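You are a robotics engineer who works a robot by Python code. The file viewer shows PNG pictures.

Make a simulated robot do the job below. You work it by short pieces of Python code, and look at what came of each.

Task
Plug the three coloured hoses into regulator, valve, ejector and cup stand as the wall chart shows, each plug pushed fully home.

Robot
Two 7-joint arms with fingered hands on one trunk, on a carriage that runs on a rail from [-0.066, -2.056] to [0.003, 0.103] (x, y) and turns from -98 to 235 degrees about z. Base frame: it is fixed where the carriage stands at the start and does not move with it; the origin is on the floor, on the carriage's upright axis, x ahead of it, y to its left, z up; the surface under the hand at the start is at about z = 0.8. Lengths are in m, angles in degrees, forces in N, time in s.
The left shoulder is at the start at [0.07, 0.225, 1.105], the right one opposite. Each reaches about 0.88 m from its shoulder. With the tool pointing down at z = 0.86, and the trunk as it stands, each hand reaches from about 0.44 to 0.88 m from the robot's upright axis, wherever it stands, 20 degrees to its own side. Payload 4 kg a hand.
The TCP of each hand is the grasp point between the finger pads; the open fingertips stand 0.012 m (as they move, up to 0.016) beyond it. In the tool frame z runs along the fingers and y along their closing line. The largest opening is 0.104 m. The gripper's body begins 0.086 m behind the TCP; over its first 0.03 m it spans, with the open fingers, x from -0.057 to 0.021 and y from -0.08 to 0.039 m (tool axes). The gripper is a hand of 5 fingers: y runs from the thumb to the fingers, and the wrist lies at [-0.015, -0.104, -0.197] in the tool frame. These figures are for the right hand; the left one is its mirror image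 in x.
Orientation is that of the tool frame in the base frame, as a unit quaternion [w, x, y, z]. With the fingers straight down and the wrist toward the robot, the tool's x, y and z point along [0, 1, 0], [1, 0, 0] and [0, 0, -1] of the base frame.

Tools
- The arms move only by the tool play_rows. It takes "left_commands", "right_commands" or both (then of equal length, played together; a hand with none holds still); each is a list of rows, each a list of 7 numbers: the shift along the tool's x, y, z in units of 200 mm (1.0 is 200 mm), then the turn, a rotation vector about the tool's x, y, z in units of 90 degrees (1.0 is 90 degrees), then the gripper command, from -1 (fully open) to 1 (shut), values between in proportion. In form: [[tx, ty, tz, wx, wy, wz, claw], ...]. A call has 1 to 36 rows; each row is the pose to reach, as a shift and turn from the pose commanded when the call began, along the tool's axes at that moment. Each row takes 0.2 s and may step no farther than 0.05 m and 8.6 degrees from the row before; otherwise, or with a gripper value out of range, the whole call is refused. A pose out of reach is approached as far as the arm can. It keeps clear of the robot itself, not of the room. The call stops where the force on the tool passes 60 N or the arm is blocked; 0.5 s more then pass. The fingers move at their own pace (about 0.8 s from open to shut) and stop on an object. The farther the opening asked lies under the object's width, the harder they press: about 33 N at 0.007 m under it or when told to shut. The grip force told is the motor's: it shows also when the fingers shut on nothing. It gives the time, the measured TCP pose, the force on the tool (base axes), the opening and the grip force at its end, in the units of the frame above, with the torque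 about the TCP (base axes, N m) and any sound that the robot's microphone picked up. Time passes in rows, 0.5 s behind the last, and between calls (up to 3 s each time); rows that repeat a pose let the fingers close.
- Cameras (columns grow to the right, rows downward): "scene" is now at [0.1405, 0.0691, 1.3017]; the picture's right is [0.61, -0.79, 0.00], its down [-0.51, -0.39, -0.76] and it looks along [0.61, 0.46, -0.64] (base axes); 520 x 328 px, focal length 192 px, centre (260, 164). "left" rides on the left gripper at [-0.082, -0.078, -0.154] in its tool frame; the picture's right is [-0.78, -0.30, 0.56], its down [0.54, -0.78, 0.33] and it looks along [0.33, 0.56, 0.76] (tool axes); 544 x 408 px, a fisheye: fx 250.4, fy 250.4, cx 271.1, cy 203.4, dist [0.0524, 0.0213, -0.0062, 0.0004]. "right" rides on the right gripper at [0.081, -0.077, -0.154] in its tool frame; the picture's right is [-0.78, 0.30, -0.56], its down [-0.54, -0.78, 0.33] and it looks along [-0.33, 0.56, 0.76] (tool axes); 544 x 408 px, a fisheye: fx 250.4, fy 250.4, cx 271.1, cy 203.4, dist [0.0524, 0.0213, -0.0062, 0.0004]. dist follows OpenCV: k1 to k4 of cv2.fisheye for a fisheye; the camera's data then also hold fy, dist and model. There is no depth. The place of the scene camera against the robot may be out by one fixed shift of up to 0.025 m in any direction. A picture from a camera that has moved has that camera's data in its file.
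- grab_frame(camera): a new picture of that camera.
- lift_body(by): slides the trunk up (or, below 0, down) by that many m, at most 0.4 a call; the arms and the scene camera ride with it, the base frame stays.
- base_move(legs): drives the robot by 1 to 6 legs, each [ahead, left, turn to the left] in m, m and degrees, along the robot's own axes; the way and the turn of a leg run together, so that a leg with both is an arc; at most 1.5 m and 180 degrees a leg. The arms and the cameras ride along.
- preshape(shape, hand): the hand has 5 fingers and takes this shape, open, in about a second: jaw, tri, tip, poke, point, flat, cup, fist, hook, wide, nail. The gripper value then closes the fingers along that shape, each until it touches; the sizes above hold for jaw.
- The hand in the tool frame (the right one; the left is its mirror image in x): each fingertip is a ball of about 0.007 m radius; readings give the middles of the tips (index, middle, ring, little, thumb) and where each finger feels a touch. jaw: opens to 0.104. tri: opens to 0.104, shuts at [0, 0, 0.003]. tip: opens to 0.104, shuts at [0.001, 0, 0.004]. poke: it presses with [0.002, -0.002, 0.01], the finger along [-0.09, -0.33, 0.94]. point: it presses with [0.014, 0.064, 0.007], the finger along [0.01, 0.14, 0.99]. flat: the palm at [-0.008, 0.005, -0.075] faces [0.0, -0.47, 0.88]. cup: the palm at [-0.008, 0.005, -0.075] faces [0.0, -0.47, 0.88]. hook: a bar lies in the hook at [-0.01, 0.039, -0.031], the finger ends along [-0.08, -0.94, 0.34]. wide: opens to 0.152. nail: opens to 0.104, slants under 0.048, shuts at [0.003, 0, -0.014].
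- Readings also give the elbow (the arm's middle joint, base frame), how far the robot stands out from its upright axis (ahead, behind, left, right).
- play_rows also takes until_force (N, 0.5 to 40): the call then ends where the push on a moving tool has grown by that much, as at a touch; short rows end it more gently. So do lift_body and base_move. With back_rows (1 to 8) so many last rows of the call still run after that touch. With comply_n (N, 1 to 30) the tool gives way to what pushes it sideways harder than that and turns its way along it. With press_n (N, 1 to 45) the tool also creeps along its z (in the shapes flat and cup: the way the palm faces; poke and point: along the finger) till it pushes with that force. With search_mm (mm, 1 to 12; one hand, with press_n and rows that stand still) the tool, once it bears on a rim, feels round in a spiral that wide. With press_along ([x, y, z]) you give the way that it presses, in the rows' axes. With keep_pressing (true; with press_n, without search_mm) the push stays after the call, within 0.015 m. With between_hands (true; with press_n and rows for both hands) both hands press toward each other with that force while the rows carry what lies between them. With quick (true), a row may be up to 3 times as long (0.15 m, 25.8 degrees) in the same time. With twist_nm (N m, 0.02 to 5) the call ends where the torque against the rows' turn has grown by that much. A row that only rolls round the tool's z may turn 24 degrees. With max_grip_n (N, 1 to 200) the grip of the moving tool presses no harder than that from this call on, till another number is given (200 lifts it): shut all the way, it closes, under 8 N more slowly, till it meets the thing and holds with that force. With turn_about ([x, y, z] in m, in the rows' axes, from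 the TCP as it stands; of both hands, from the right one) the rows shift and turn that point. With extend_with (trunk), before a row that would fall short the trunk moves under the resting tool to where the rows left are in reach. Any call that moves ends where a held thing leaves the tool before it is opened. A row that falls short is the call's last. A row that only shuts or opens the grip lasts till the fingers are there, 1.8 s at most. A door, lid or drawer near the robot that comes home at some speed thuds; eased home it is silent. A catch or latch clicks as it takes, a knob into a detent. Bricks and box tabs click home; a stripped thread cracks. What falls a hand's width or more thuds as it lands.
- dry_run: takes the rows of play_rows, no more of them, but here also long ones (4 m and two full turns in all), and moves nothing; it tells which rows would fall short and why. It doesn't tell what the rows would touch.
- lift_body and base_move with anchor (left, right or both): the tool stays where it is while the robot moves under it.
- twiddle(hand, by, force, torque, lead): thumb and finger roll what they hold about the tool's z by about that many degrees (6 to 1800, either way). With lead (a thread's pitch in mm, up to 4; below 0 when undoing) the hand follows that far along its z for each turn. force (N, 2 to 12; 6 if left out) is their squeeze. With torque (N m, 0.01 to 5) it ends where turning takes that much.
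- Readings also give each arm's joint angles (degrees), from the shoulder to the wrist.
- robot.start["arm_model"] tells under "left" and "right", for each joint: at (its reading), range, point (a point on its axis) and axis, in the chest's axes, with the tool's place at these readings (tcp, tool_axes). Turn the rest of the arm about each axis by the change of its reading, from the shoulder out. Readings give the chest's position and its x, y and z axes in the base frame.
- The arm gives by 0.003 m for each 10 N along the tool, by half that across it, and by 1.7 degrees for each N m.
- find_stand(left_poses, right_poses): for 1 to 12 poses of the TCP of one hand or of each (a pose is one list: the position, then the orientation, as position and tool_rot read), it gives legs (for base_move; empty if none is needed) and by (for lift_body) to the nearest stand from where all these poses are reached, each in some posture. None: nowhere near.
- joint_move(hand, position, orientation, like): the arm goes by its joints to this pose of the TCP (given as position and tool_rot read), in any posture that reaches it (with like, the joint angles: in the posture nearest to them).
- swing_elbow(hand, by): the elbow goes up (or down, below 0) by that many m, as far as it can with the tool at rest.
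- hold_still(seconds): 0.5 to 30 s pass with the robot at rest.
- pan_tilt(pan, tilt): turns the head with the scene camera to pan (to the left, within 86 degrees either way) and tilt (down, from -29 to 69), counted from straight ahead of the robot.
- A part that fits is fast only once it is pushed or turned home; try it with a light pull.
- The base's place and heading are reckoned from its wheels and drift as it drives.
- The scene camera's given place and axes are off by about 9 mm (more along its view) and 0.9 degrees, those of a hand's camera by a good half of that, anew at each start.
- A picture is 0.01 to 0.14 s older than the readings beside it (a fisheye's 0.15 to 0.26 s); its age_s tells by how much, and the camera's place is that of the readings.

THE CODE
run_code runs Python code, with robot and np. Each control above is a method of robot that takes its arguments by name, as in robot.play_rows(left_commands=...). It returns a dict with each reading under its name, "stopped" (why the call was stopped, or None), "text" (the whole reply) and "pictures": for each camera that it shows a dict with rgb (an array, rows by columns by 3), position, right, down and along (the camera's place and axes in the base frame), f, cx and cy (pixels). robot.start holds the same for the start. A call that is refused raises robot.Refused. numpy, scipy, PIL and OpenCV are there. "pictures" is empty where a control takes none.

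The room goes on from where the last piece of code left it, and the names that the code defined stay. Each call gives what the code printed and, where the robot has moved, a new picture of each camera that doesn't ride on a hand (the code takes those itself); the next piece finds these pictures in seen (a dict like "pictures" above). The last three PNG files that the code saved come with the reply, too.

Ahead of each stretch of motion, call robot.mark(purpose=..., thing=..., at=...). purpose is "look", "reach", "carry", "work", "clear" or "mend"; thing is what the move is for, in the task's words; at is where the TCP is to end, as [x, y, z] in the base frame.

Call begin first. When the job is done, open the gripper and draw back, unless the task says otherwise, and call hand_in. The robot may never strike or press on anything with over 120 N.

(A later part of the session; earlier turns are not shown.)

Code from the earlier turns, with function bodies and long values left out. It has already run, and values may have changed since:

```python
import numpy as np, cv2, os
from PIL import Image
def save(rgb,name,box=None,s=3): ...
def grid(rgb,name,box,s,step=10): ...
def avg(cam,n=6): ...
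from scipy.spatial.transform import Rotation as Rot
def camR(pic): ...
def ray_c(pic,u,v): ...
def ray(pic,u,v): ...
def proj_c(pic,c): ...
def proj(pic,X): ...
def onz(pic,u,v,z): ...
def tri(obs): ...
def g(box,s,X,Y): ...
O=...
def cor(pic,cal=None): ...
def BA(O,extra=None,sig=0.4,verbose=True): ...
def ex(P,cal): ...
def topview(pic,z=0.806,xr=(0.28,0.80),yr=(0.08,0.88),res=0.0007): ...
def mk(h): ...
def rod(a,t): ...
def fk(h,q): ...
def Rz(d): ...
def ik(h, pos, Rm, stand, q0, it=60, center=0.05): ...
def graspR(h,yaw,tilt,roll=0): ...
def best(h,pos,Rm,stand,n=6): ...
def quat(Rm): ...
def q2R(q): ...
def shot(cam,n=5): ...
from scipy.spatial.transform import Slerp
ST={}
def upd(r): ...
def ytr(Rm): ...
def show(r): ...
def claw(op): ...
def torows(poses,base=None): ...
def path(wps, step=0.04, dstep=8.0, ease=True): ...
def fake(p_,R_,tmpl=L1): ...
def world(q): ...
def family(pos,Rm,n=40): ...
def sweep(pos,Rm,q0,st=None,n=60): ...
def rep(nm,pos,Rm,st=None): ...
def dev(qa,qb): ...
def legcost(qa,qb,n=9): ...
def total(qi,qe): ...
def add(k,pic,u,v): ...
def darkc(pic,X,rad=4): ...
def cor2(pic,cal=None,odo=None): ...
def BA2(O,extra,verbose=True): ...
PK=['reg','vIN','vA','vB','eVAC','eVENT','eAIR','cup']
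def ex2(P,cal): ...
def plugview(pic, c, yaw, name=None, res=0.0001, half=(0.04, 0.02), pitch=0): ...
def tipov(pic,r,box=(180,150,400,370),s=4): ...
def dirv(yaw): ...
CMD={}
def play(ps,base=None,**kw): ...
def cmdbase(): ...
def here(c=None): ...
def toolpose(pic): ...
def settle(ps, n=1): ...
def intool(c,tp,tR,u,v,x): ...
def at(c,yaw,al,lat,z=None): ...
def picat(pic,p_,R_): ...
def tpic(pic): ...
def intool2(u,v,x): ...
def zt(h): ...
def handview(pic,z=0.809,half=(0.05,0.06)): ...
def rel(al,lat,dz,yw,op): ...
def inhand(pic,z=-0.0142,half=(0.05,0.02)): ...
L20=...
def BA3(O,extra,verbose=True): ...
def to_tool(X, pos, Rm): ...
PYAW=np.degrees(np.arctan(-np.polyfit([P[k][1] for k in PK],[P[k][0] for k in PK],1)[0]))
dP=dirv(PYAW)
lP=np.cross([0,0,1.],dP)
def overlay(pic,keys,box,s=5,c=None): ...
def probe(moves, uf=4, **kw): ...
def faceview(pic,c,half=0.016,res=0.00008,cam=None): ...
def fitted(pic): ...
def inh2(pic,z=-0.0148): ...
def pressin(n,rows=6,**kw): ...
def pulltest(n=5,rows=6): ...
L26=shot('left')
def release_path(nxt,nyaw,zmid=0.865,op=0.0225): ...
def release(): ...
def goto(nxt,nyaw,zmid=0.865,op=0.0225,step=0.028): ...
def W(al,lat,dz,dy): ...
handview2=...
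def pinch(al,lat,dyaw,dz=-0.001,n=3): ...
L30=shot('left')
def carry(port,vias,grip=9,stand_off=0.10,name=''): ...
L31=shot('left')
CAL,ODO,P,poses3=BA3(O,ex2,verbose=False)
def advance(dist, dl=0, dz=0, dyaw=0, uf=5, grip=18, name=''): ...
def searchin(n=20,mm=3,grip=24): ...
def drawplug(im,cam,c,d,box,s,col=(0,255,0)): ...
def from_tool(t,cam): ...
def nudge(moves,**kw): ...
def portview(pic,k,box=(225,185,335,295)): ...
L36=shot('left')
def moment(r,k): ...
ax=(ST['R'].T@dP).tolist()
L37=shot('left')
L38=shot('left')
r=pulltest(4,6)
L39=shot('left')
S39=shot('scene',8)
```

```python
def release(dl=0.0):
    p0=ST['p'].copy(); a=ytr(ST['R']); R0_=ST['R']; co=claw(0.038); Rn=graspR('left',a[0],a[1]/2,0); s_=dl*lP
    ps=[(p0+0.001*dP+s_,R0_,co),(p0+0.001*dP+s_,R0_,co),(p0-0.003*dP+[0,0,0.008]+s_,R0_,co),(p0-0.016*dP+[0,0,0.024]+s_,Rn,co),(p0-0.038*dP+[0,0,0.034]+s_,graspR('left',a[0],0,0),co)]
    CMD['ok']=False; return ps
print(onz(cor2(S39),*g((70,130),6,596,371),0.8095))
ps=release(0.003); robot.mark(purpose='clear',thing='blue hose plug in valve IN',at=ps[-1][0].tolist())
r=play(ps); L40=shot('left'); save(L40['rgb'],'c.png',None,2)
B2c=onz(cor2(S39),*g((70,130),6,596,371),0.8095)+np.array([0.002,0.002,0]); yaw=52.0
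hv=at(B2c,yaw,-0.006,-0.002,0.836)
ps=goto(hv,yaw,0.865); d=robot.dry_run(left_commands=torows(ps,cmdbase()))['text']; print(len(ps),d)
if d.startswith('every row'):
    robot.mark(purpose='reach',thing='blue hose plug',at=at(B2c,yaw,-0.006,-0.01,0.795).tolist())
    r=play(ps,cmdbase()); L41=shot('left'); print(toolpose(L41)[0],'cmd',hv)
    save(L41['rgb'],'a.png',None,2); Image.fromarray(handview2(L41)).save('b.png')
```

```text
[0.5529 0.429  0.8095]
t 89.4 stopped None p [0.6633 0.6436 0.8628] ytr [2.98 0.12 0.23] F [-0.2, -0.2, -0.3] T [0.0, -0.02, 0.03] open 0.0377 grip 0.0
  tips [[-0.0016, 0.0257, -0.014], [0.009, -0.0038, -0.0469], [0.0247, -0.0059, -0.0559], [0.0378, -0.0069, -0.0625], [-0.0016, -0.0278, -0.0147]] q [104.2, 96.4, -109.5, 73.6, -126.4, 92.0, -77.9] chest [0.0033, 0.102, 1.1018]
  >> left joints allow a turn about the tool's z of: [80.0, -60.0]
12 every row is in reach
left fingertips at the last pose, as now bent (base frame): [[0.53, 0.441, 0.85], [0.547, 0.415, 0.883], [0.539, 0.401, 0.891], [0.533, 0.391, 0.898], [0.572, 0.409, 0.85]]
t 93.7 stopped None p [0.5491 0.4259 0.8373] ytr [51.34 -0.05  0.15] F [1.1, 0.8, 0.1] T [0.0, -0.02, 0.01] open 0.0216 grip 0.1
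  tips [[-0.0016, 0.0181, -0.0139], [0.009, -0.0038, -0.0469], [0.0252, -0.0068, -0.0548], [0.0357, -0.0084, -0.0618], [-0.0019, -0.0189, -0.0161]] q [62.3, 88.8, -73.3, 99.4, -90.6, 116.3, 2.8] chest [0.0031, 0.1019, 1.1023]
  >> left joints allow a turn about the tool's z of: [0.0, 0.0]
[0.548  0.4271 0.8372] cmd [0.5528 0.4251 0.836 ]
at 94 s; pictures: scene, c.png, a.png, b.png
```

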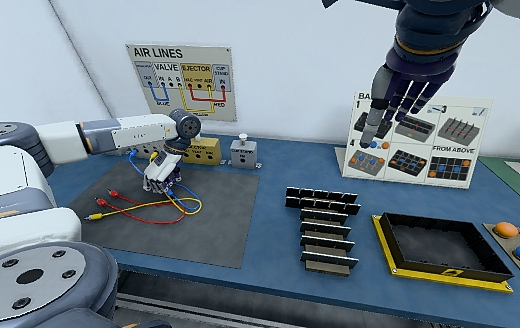

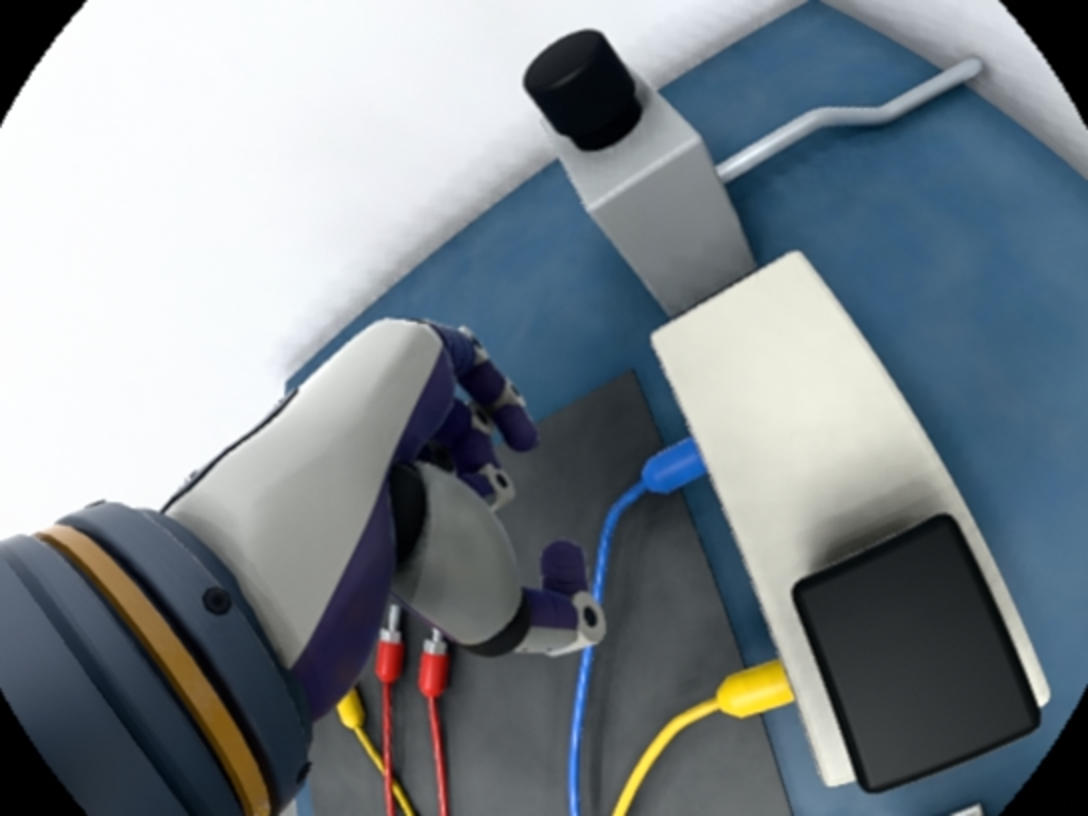

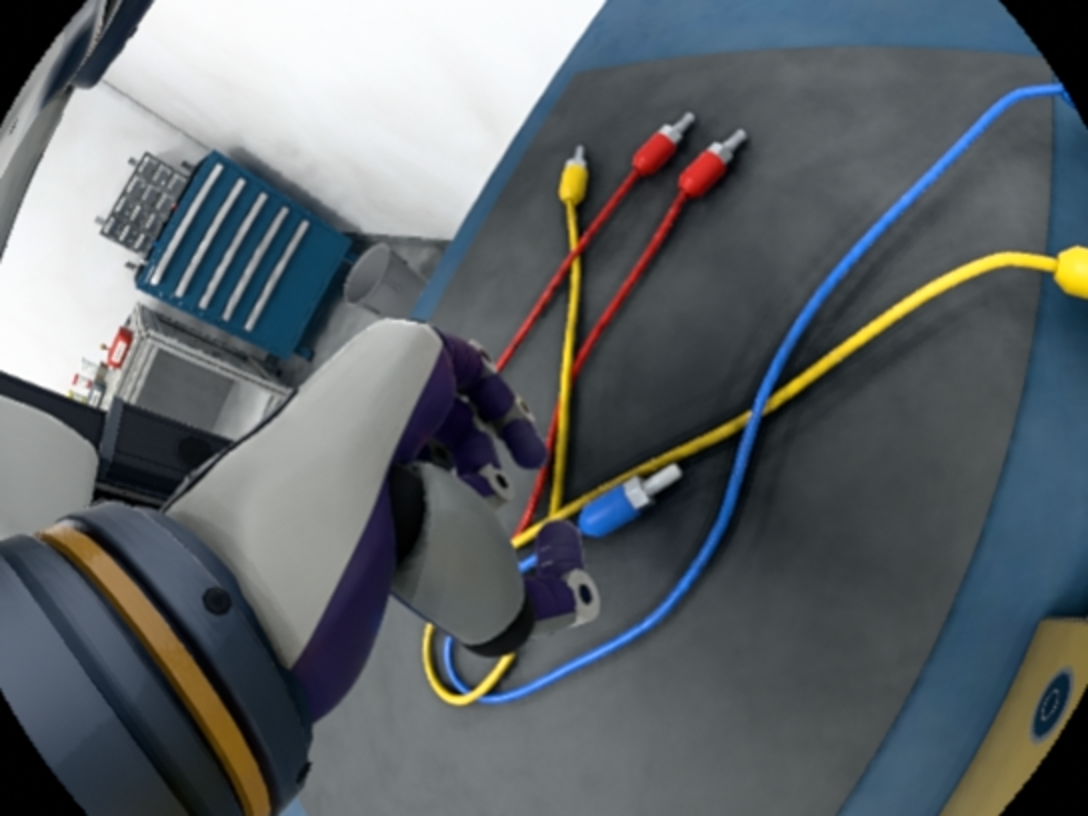

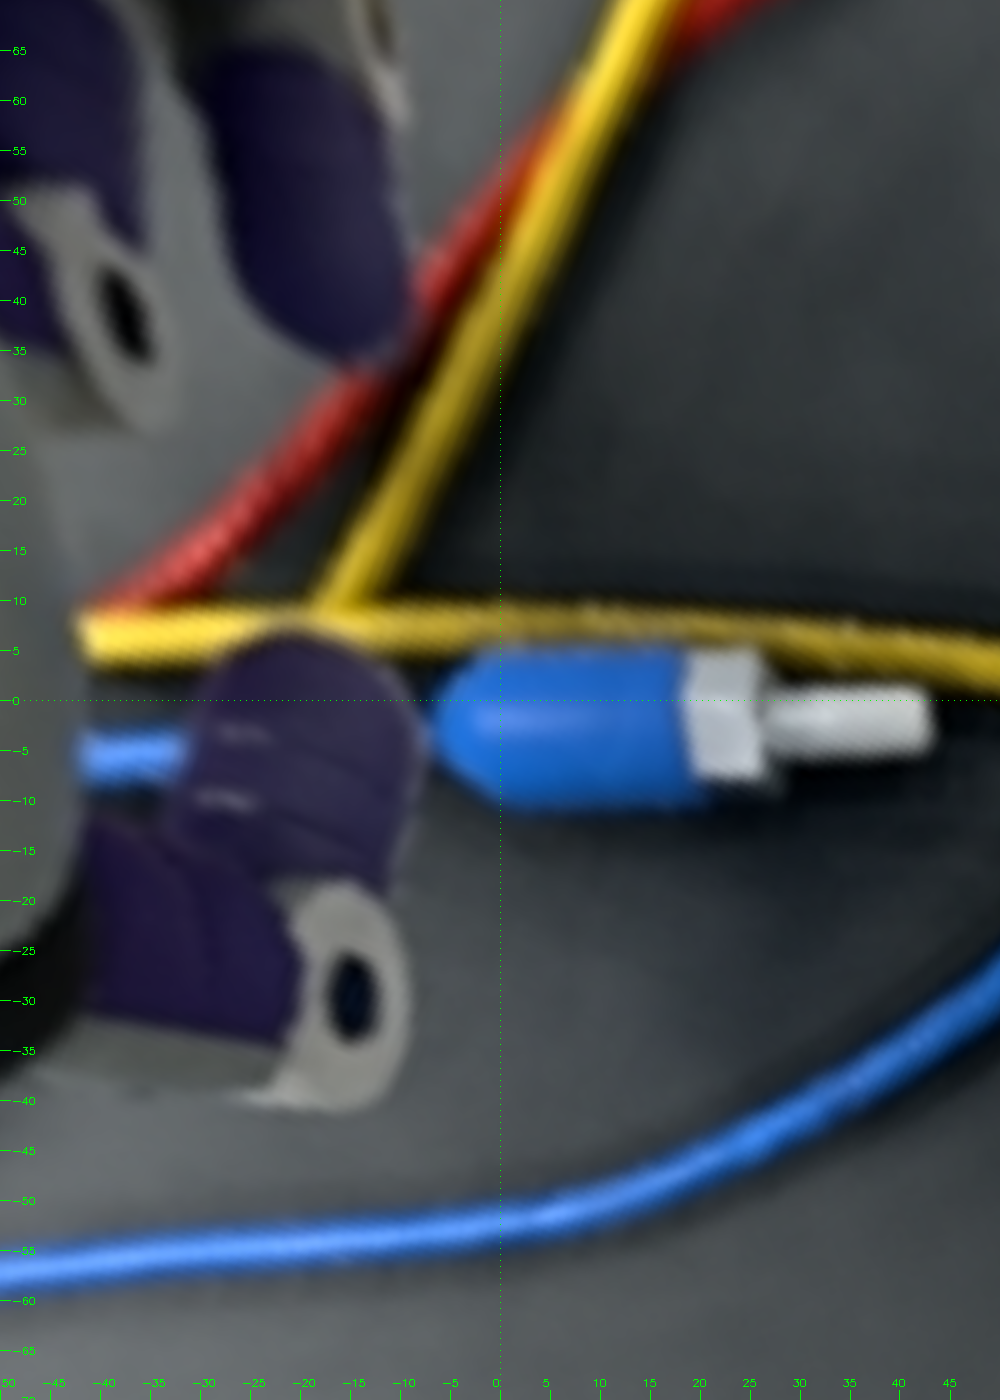

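```python
print(ST['r']['left_elbow'])
p0=np.array([0.5495,0.4262,0.8375]); y0=51.4; R0_=graspR('left',y0,0,0)
def W(al,lat,z,dy): return [*at(p0,y0,al,lat,z),y0+dy,0,0,0]
wp=[W(0,0,0.8375,0),W(0.001,-0.005,0.819,1),W(0.0015,-0.007,0.8045,1),W(0.0005,-0.016,0.8022,-5),W(-0.002,-0.0265,0.7995,-13)]
ps=path(wp,step=0.0065,dstep=4); ps=settle([(a,b,claw(0.0225)) for a,b,c in ps],1)
print(len(ps),robot.dry_run(left_commands=torows(ps,(p0,R0_)))['text'])
for w_ in (wp[0],wp[-1]):
    o=sweep(np.array(w_[:3]),graspR('left',*w_[3:6]),np.radians(ST['r']['left_joint angles']))
    for a in sorted(o,key=lambda a:a[0][0])[::2]: print(np.degrees(a[0]).round(),round(a[1],4),a[3][3].round(3))
    print()
```

```text
[0.3738, 0.5412, 1.0937]
11 every row is in reach
left fingertips at the last pose, as now bent (base frame): [[0.559, 0.423, 0.814], [0.564, 0.399, 0.847], [0.553, 0.387, 0.855], [0.546, 0.378, 0.862], [0.582, 0.394, 0.815]]
[ 40.  89. -51.  99. -91. 115.   3.] 0.0114 [0.371 0.54  1.095]

[  49.   83.  -64.   99. -101.  113.   -6.] 0.0 [0.39  0.524 1.074]
[ 65.  84. -81.  99. -99. 111.  -6.] 0.0 [0.393 0.523 1.084]
[ 80.  84. -98.  99. -97. 110.  -6.] 0.0 [0.395 0.522 1.092]
[  96.   84. -115.   99.  -96.  108.   -6.] 0.0 [0.397 0.52  1.102]
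[ 111.   82. -132.   99.  -94.  106.   -5.] 0.0 [0.401 0.517 1.113]
at 94 s; pictures: scene
```

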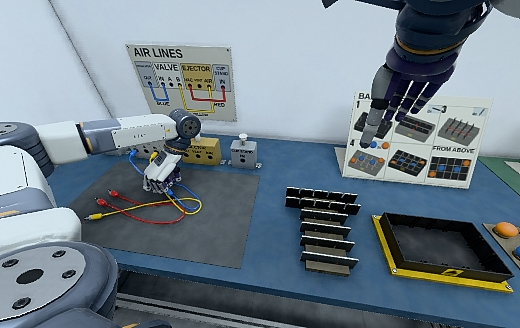

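```python
r=play(ps,(p0,R0_),until_force=5); L42=shot('left'); print(toolpose(L42)[0],'cmd',CMD['p'])
Image.fromarray(handview2(L42)).save('b.png')
```

```text
t 96.7 stopped None p [0.5683 0.4081 0.8003] ytr [38.28 -0.29  0.22] F [0.4, 0.2, -0.4] T [0.0, -0.01, -0.04] open 0.0224 grip 0.1
  tips [[-0.0016, 0.0189, -0.0141], [0.009, -0.0038, -0.0469], [0.0252, -0.0068, -0.0548], [0.0357, -0.0084, -0.0618], [-0.0019, -0.0189, -0.0161]] q [75.6, 83.9, -92.5, 98.8, -97.6, 110.6, -5.7] chest [0.0034, 0.1037, 1.1039]
  >> left_touch: [[-0.0027, 0.0131, -0.0118], -, -, -, -]
  >> left joints allow a turn about the tool's z of: [150.0, -190.0]
[0.5672 0.4083 0.7995] cmd [0.569  0.4081 0.7995]
at 97 s; pictures: scene, b.png
```

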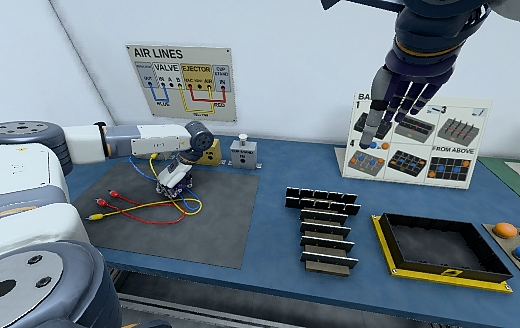

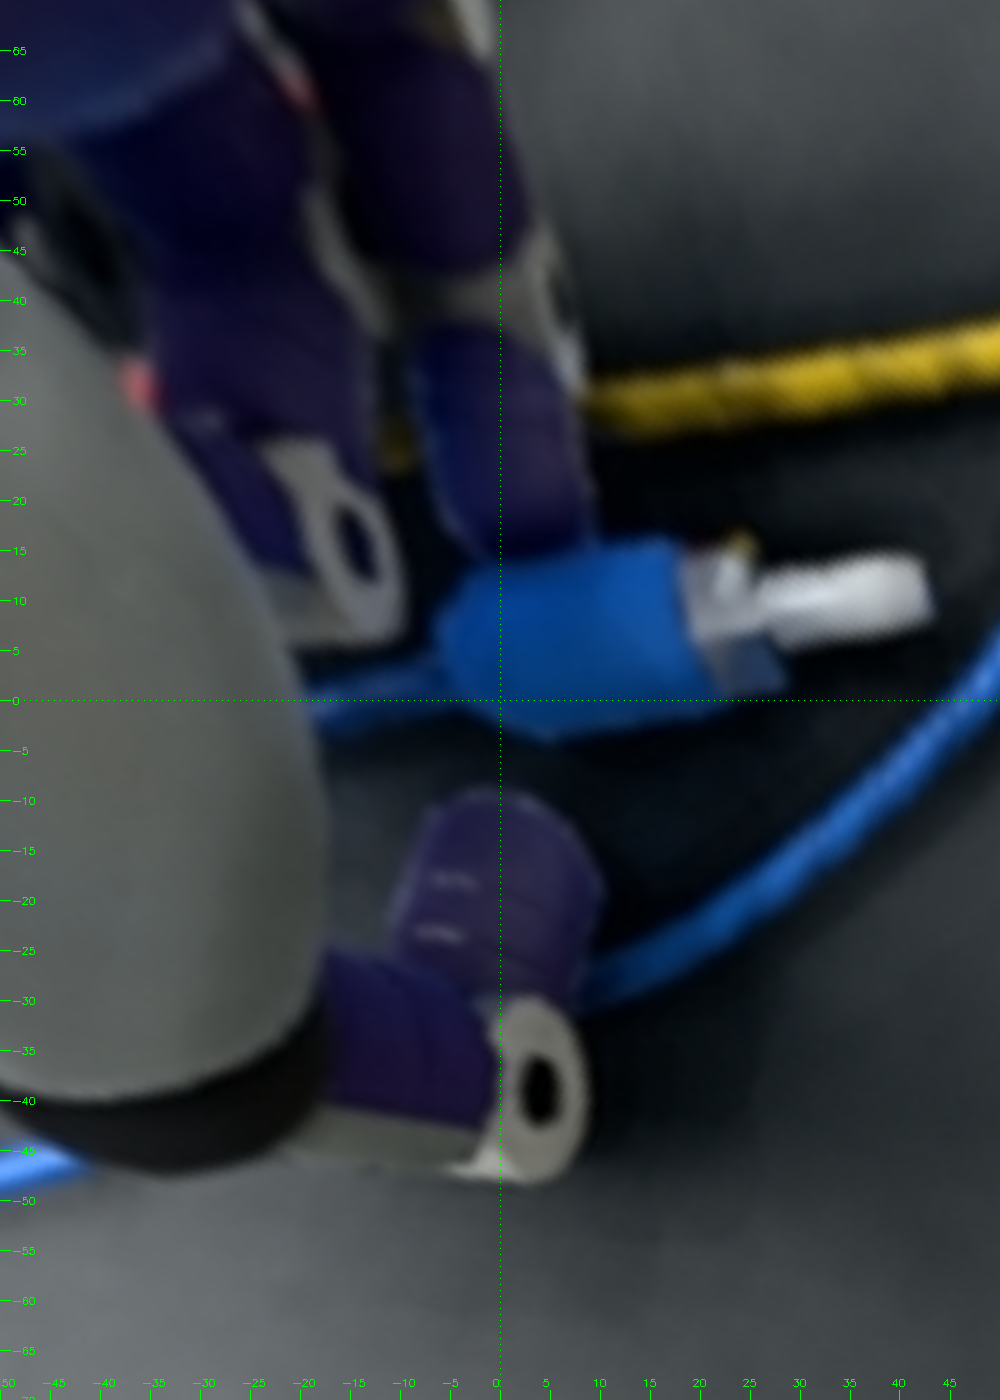

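```python
r=pinch(0.0015,0.0018,7.0,dz=-0.003,n=4)
L43=shot('left'); print(toolpose(L43)[0]); Image.fromarray(np.vstack([inhand(L30,-0.0148),inhand(L43,-0.0148,half=(0.05,0.04))])).save('b.png')
```

```text
t 99.2 stopped None p [0.5679 0.4116 0.7959] ytr [45.54 -0.02  0.26] F [-2.6, 2.2, 2.9] T [0.03, 0.06, 0.01] open 0.0107 grip 4.3
  tips [[-0.0027, 0.0127, -0.0135], [0.0081, -0.0047, -0.0541], [0.0242, -0.0067, -0.0617], [0.0351, -0.0067, -0.0677], [-0.0023, -0.012, -0.0156]] q [74.7, 83.4, -92.3, 95.7, -94.2, 110.2, -1.1] chest [0.0029, 0.1037, 1.1039]
  >> left_mean force: [-1.46, 0.83, 2.35]
  >> left_touch: [[-0.0032, 0.0091, -0.0121], -, -, -, [-0.0031, -0.007, -0.0162]]
  >> right_mean force: [-0.22, 0.02, 0.07]
  >> left joints allow a turn about the tool's z of: [150.0, -190.0]
[0.567  0.4118 0.7954]
at 99 s; pictures: scene, b.png
```

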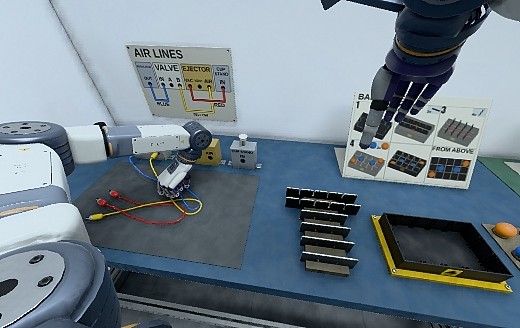

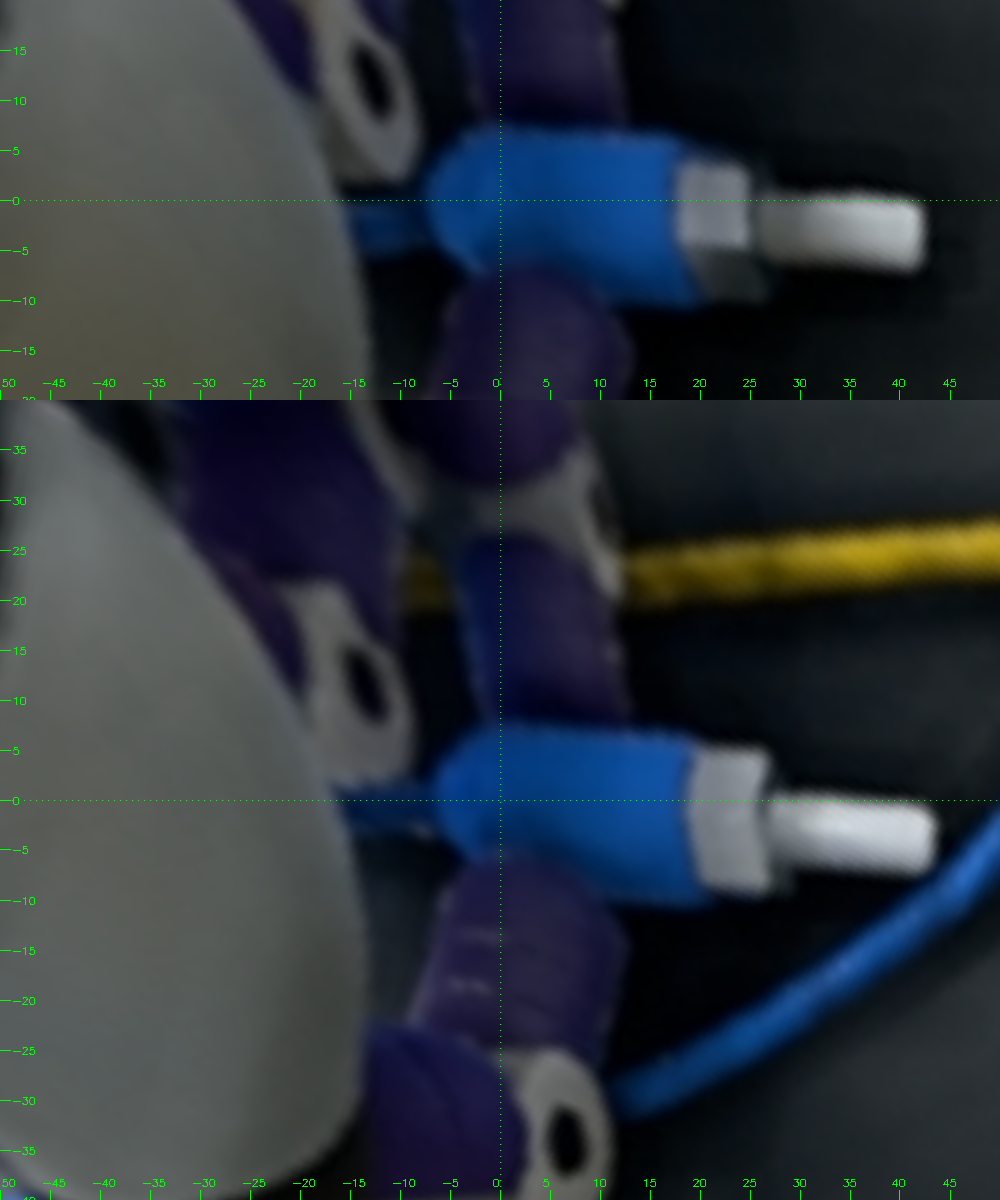

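```python
r=carry('reg',[(0.572,0.435,0.835,45),(0.582,0.54,0.86,35),(0.595,0.69,0.855,14)],grip=9,name='blue hose plug to regulator OUT')
if r:
    L44=shot('left'); print(toolpose(L44)[0],'cmd',CMD['p'])
    Image.fromarray(overlay(L44,['vIN','vA','reg','v_tl','r_tr','r_br','mat_fl'],(250,0,544,408),3)).save('a.png'); Image.fromarray(np.vstack([inhand(L43,-0.0148),inhand(L44,-0.0148)])).save('b.png')
    S44=shot('scene',8); Image.fromarray(topview(cor2(S44),z=0.807)).save('c.png')
```

```text
21 left hand would fall short: row 6, 7, 8, 9, 10, 11 (row 6: joint 3, 6 at its end (1 is at the shoulder); short by 0.021 m and 2.0 degrees; another posture of the arm reaches the last pose; with extend_with the robot looks for a place from which the rows are in reach)
left fingertips at the last pose, as now bent (base frame): [[0.634, 0.794, 0.838], [0.622, 0.778, 0.879], [0.606, 0.776, 0.887], [0.595, 0.776, 0.893], [0.634, 0.769, 0.841]]
at 99 s; pictures: scene
```

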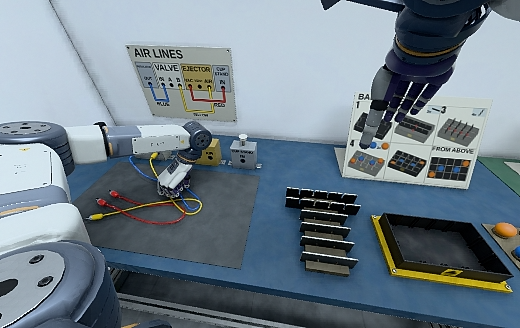

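```python
def carry(port,vias,grip=9,stand_off=0.10,name='',go=True,dyaw=1.5):
    pre=P[port]-stand_off*dP+[0,0,-0.012]+0.001*lP
    p0=ST['p'].copy(); a=ytr(ST['R']); CMD['ok']=False
    lift=[(p0+[0,0,dz],ST['R'],1.0) for dz in (0.004,0.011)]
    w=[[*(p0+[0,0,0.011]),*a,1]]+[[*v[:3],v[3],v[4] if len(v)>4 else 0,v[5] if len(v)>5 else 0,1] for v in vias]+[[*pre,PYAW+dyaw,0,0,1]]
    ps=lift+settle(path(w,step=0.025,dstep=7),2)
    d=robot.dry_run(left_commands=torows(ps))['text'].split('\n')[0]; print(len(ps),d)
    if d.startswith('every row') and go:
        robot.mark(purpose='carry',thing=name,at=pre.tolist())
        return play(ps,max_grip_n=grip)
for v in ([(0.574,0.435,0.83,42,7),(0.585,0.54,0.86,25,12),(0.597,0.69,0.855,10,5)],[(0.574,0.435,0.83,42,10),(0.585,0.54,0.858,22,16),(0.597,0.69,0.855,8,6)]):
    carry('reg',v,go=False)
```

```text
21 every row is in reach
22 every row is in reach
at 99 s; pictures: scene
```

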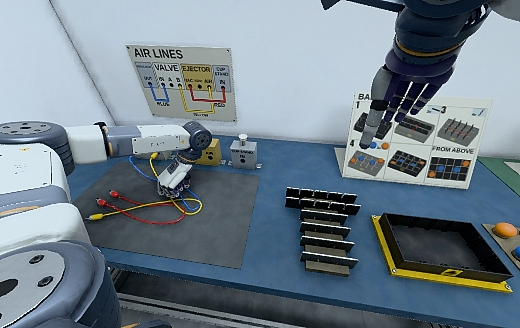

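```python
r=carry('reg',[(0.574,0.435,0.83,42,7),(0.585,0.54,0.86,25,12),(0.597,0.69,0.855,10,5)],grip=9,name='blue hose plug to regulator OUT')
L44=shot('left'); print(toolpose(L44)[0],'cmd',CMD['p'])
Image.fromarray(overlay(L44,['vIN','vA','reg','v_tl','r_tr','r_br','mat_fl'],(250,0,544,408),3)).save('a.png'); Image.fromarray(np.vstack([inhand(L43,-0.0148),inhand(L44,-0.0148)])).save('b.png')
S44=shot('scene',8); Image.fromarray(topview(cor2(S44),z=0.807)).save('c.png')
```

```text
21 every row is in reach
t 103.9 stopped None p [0.6324 0.7828 0.8236] ytr [-0.11  0.23 -0.11] F [0.1, 0.1, -0.3] T [0.01, -0.01, 0.02] open 0.0089 grip 8.6
  tips [[-0.0044, 0.0117, -0.0133], [0.0084, -0.0015, -0.0583], [0.0258, -0.0033, -0.0659], [0.0368, -0.0056, -0.0708], [-0.001, -0.0137, -0.0153]] q [73.6, 97.7, -97.3, 52.3, -112.1, 65.6, -93.6] chest [0.0035, 0.1036, 1.1036]
  >> left_touch: [[-0.0033, 0.0062, -0.0139], -, -, -, [-0.0014, -0.0086, -0.0144]]
  >> left joints allow a turn about the tool's z of: [50.0, -30.0]
[0.6299 0.7827 0.8218] cmd [0.6296 0.7833 0.8272]
at 104 s; pictures: scene, a.png, b.png, c.png
```

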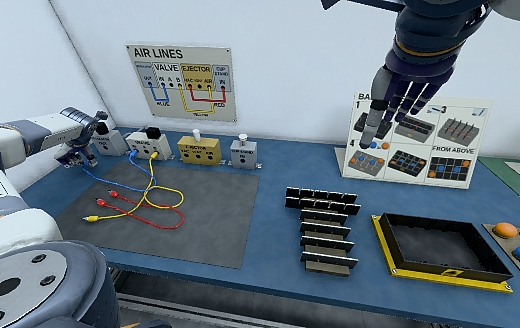

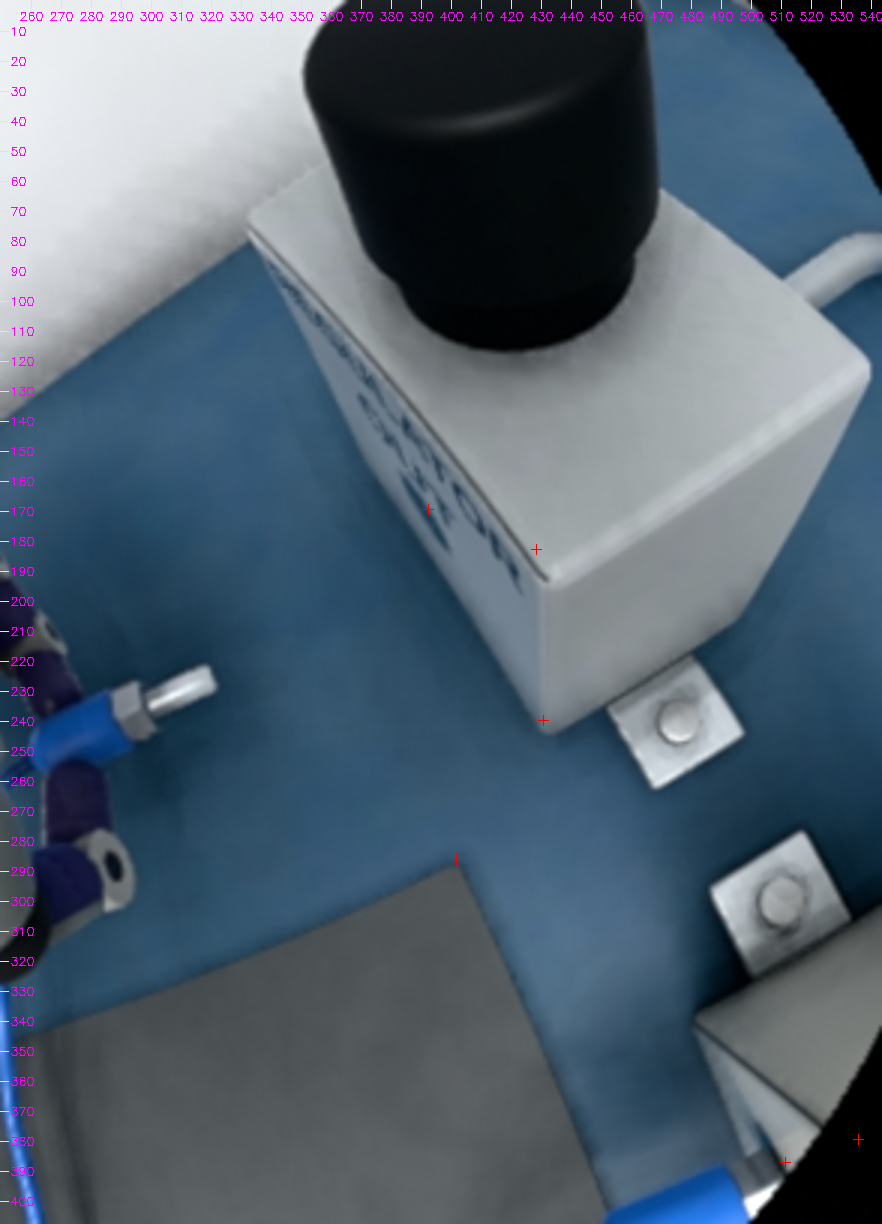

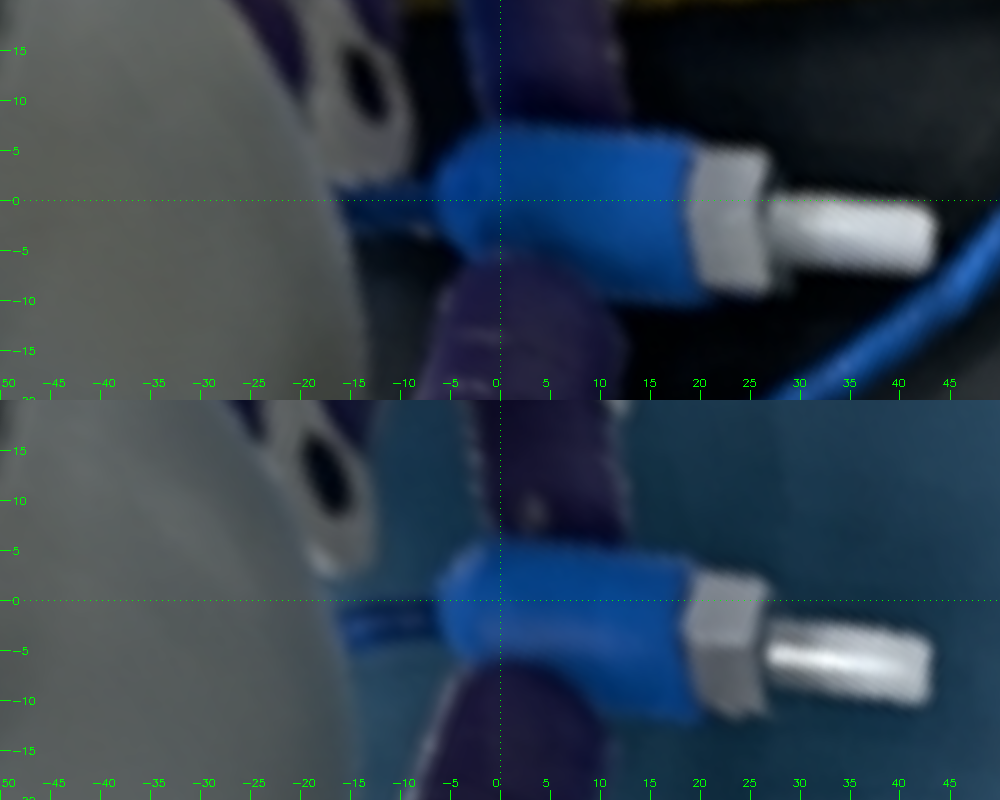

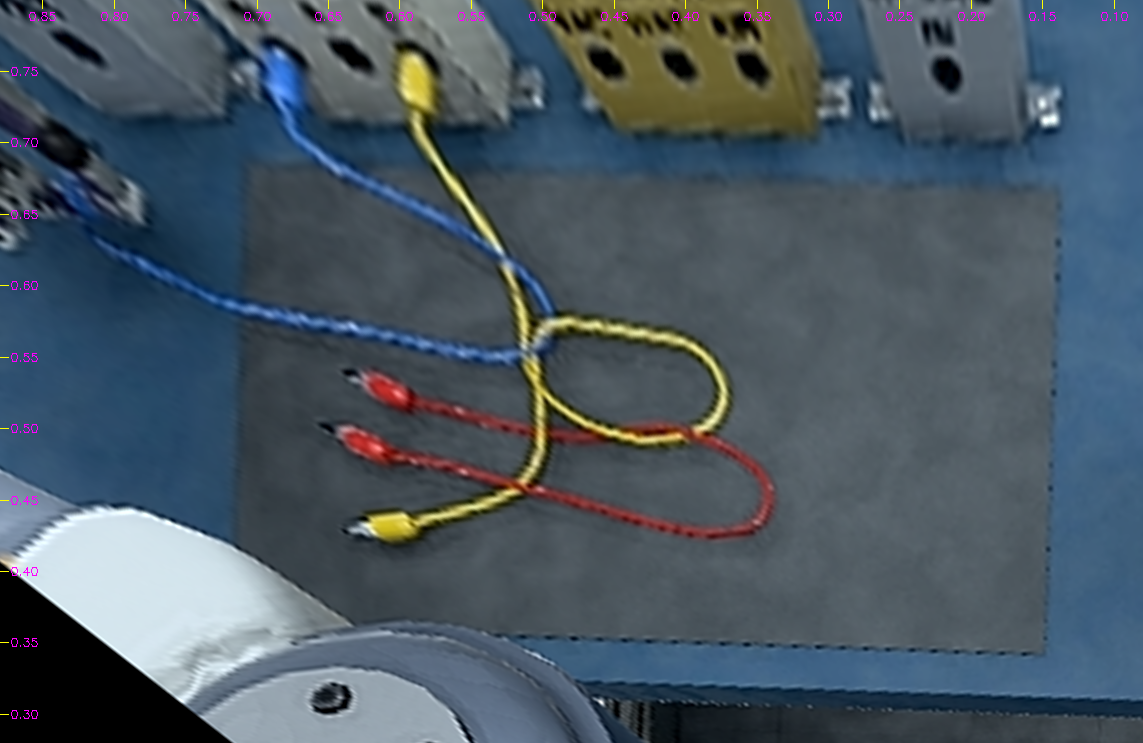

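```python
b44=(250,0); L44['sg']=1.5
for k,xy in {'reg':(426,517),'r_tr':(549,580),'r_br':(548,734),'mat_fl':(458,862)}.items(): add(k,L44,*g(b44,3,*xy))
CAL,ODO,P,poses3=BA3(O,ex2,verbose=False); print(CAL['left'][:3]*1000,np.degrees(CAL['left'][3:]))
for k in PK+['r_tr','r_br']: print(k,P[k])
for nm,pic,k in (('L26',L26,'vB'),('L31',L31,'vIN'),('L44',L44,'reg')):
    print(nm,'port in tool',to_tool(P[k],*poses3[id(pic)]),'cam shift',(poses3[id(pic)][0]-cor2(pic)['position'])*1000)
ZP=-0.0118
Image.fromarray(np.vstack([inh2(L31,ZP),inh2(L43,ZP),inh2(L44,ZP)])).save('b.png')
```

```text
[-6.2101 -0.5439 -1.7901] [ 0.075  -0.0096 -0.2758]
reg [0.7282 0.7784 0.8395]
vIN [0.7253 0.6452 0.8395]
vA [0.7237 0.6006 0.8395]
vB [0.7223 0.5563 0.8398]
eVAC [0.7191 0.4338 0.8395]
eVENT [0.7175 0.386  0.8395]
eAIR [0.7161 0.3377 0.8396]
cup [0.7124 0.2103 0.8396]
r_tr [0.7281 0.7356 0.8921]
r_br [0.7283 0.7348 0.8023]
L26 port in tool [-0.0284 -0.0003 -0.0112] cam shift [ 0.226  -0.0133  0.0232]
L31 port in tool [-0.101  -0.0035 -0.0116] cam shift [-0.6549 -0.6379 -0.4236]
L44 port in tool [-0.0984 -0.003  -0.0156] cam shift [0.2808 0.1949 0.1239]
at 104 s; pictures: b.png
```

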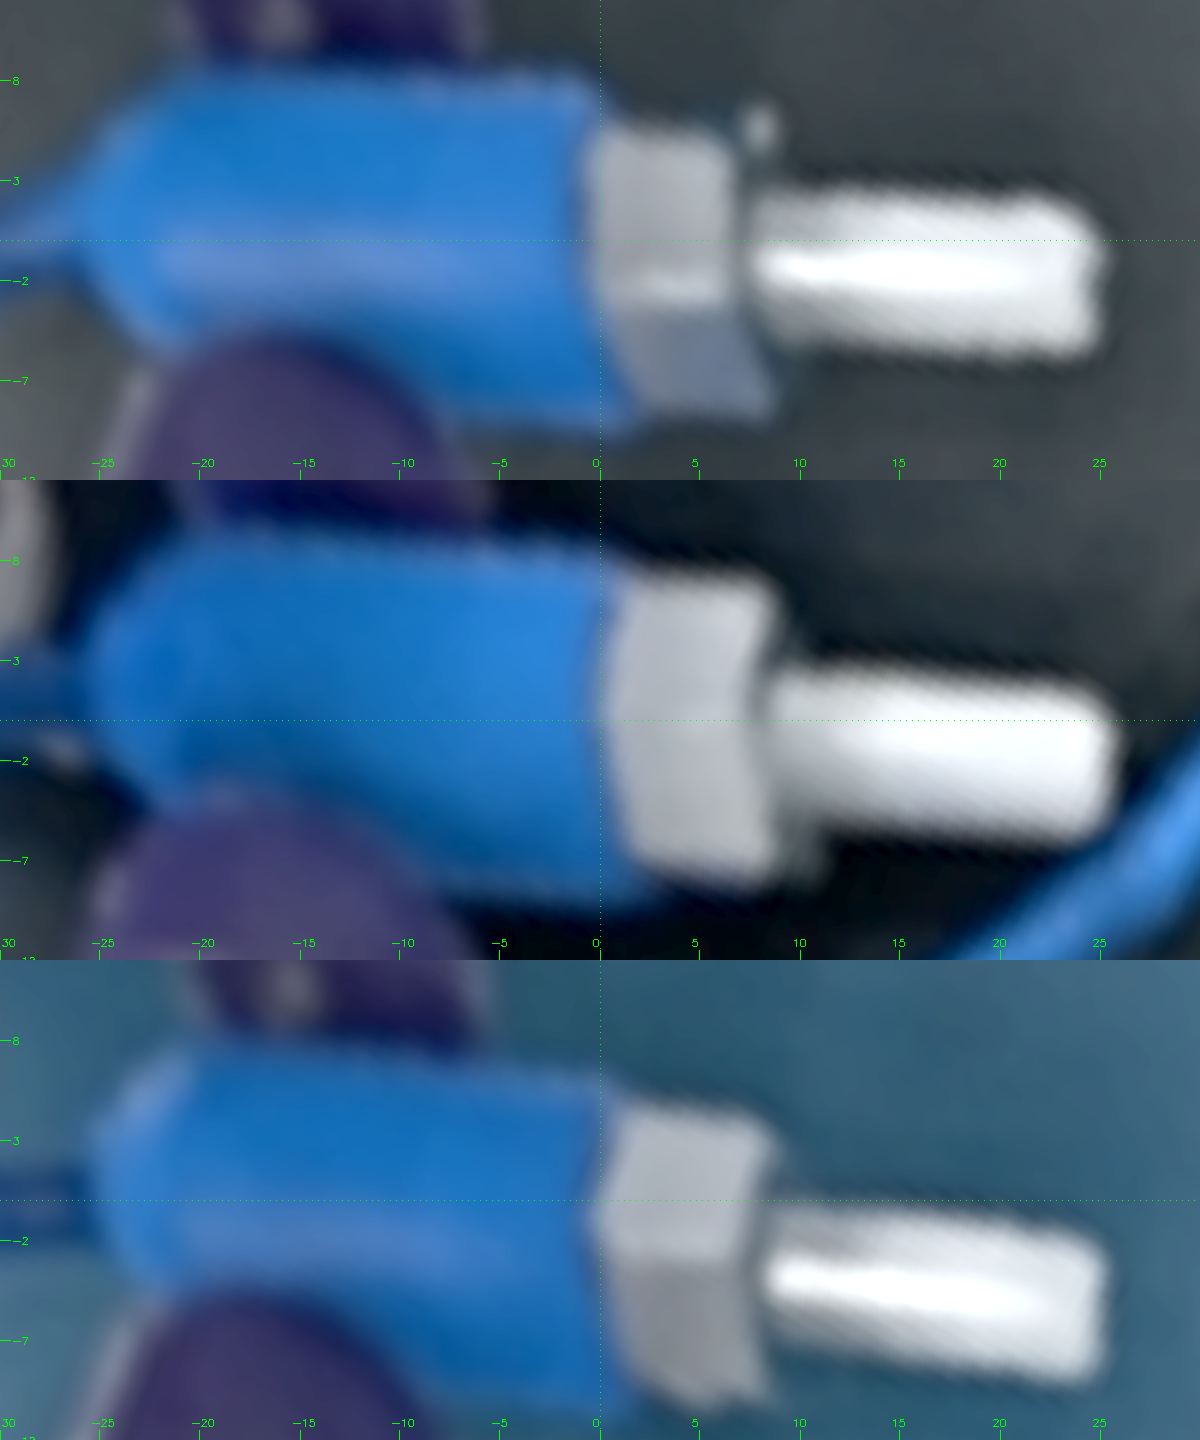

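```python
def truetool(pos,Rm):
    ct=tpic(L20); R_=Rm@camR(ct).T; return pos-R_@ct['position'],R_
def align(pt,Rt,port,tip,pyaw,standoff,n=3,**kw):
    # tip: stem tip in the tool frame; pyaw: plug's yaw in the hand
    Rd=graspR('left',PYAW-pyaw,0,0); pd=P[port]-standoff*dP-Rd@np.array(tip); sl=Slerp([0,1],Rot.from_matrix([Rt,Rd]))
    print('true ytr',ytr(Rt),'shift mm',(pd-pt)*1000)
    ps=[(pt+(pd-pt)*f,sl(f).as_matrix(),1.0) for f in list(np.linspace(0,1,n+1)[1:-1])+[0.95,1,1]]
    r=robot.play_rows(left_commands=torows(ps,(pt,Rt)),**kw); upd(r); show(r); CMD['ok']=False; return r
pt,Rt=truetool(*poses3[id(L44)])
r=align(pt,Rt,'reg',(-0.0424,-0.005,-0.011),-7.0,0.054,n=2,max_grip_n=20)
L45=shot('left',8); print(toolpose(L45)[0])
Image.fromarray(overlay(L45,['reg','r_tr','r_br','mat_fl'],(290,130,470,320),6)).save('a.png'); Image.fromarray(np.vstack([inh2(L44,-0.011),inh2(L45,-0.011)])).save('b.png')
```

```text
true ytr [-0.088   0.3002 -0.152 ] shift mm [ 1.6787 -0.3153  5.1047]
t 104.9 stopped None p [0.6335 0.781  0.8293] ytr [ 5.16 -0.11  0.01] F [0.8, -0.4, 0.4] T [0.0, -0.03, -0.02] open 0.0076 grip 19.8
  tips [[-0.0031, 0.0102, -0.0147], [0.0084, -0.0015, -0.0583], [0.0258, -0.0033, -0.0659], [0.0377, -0.0058, -0.0695], [-0.0023, -0.0132, -0.0151]] q [73.6, 95.5, -95.9, 49.0, -112.4, 69.8, -91.1] chest [0.0036, 0.1037, 1.1036]
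  >> left_touch: [[-0.0029, 0.0063, -0.0139], -, -, -, [-0.0018, -0.0076, -0.0148]]
  >> left joints allow a turn about the tool's z of: [60.0, -20.0]
[0.6307 0.7827 0.8264]
at 105 s; pictures: scene, a.png, b.png
```

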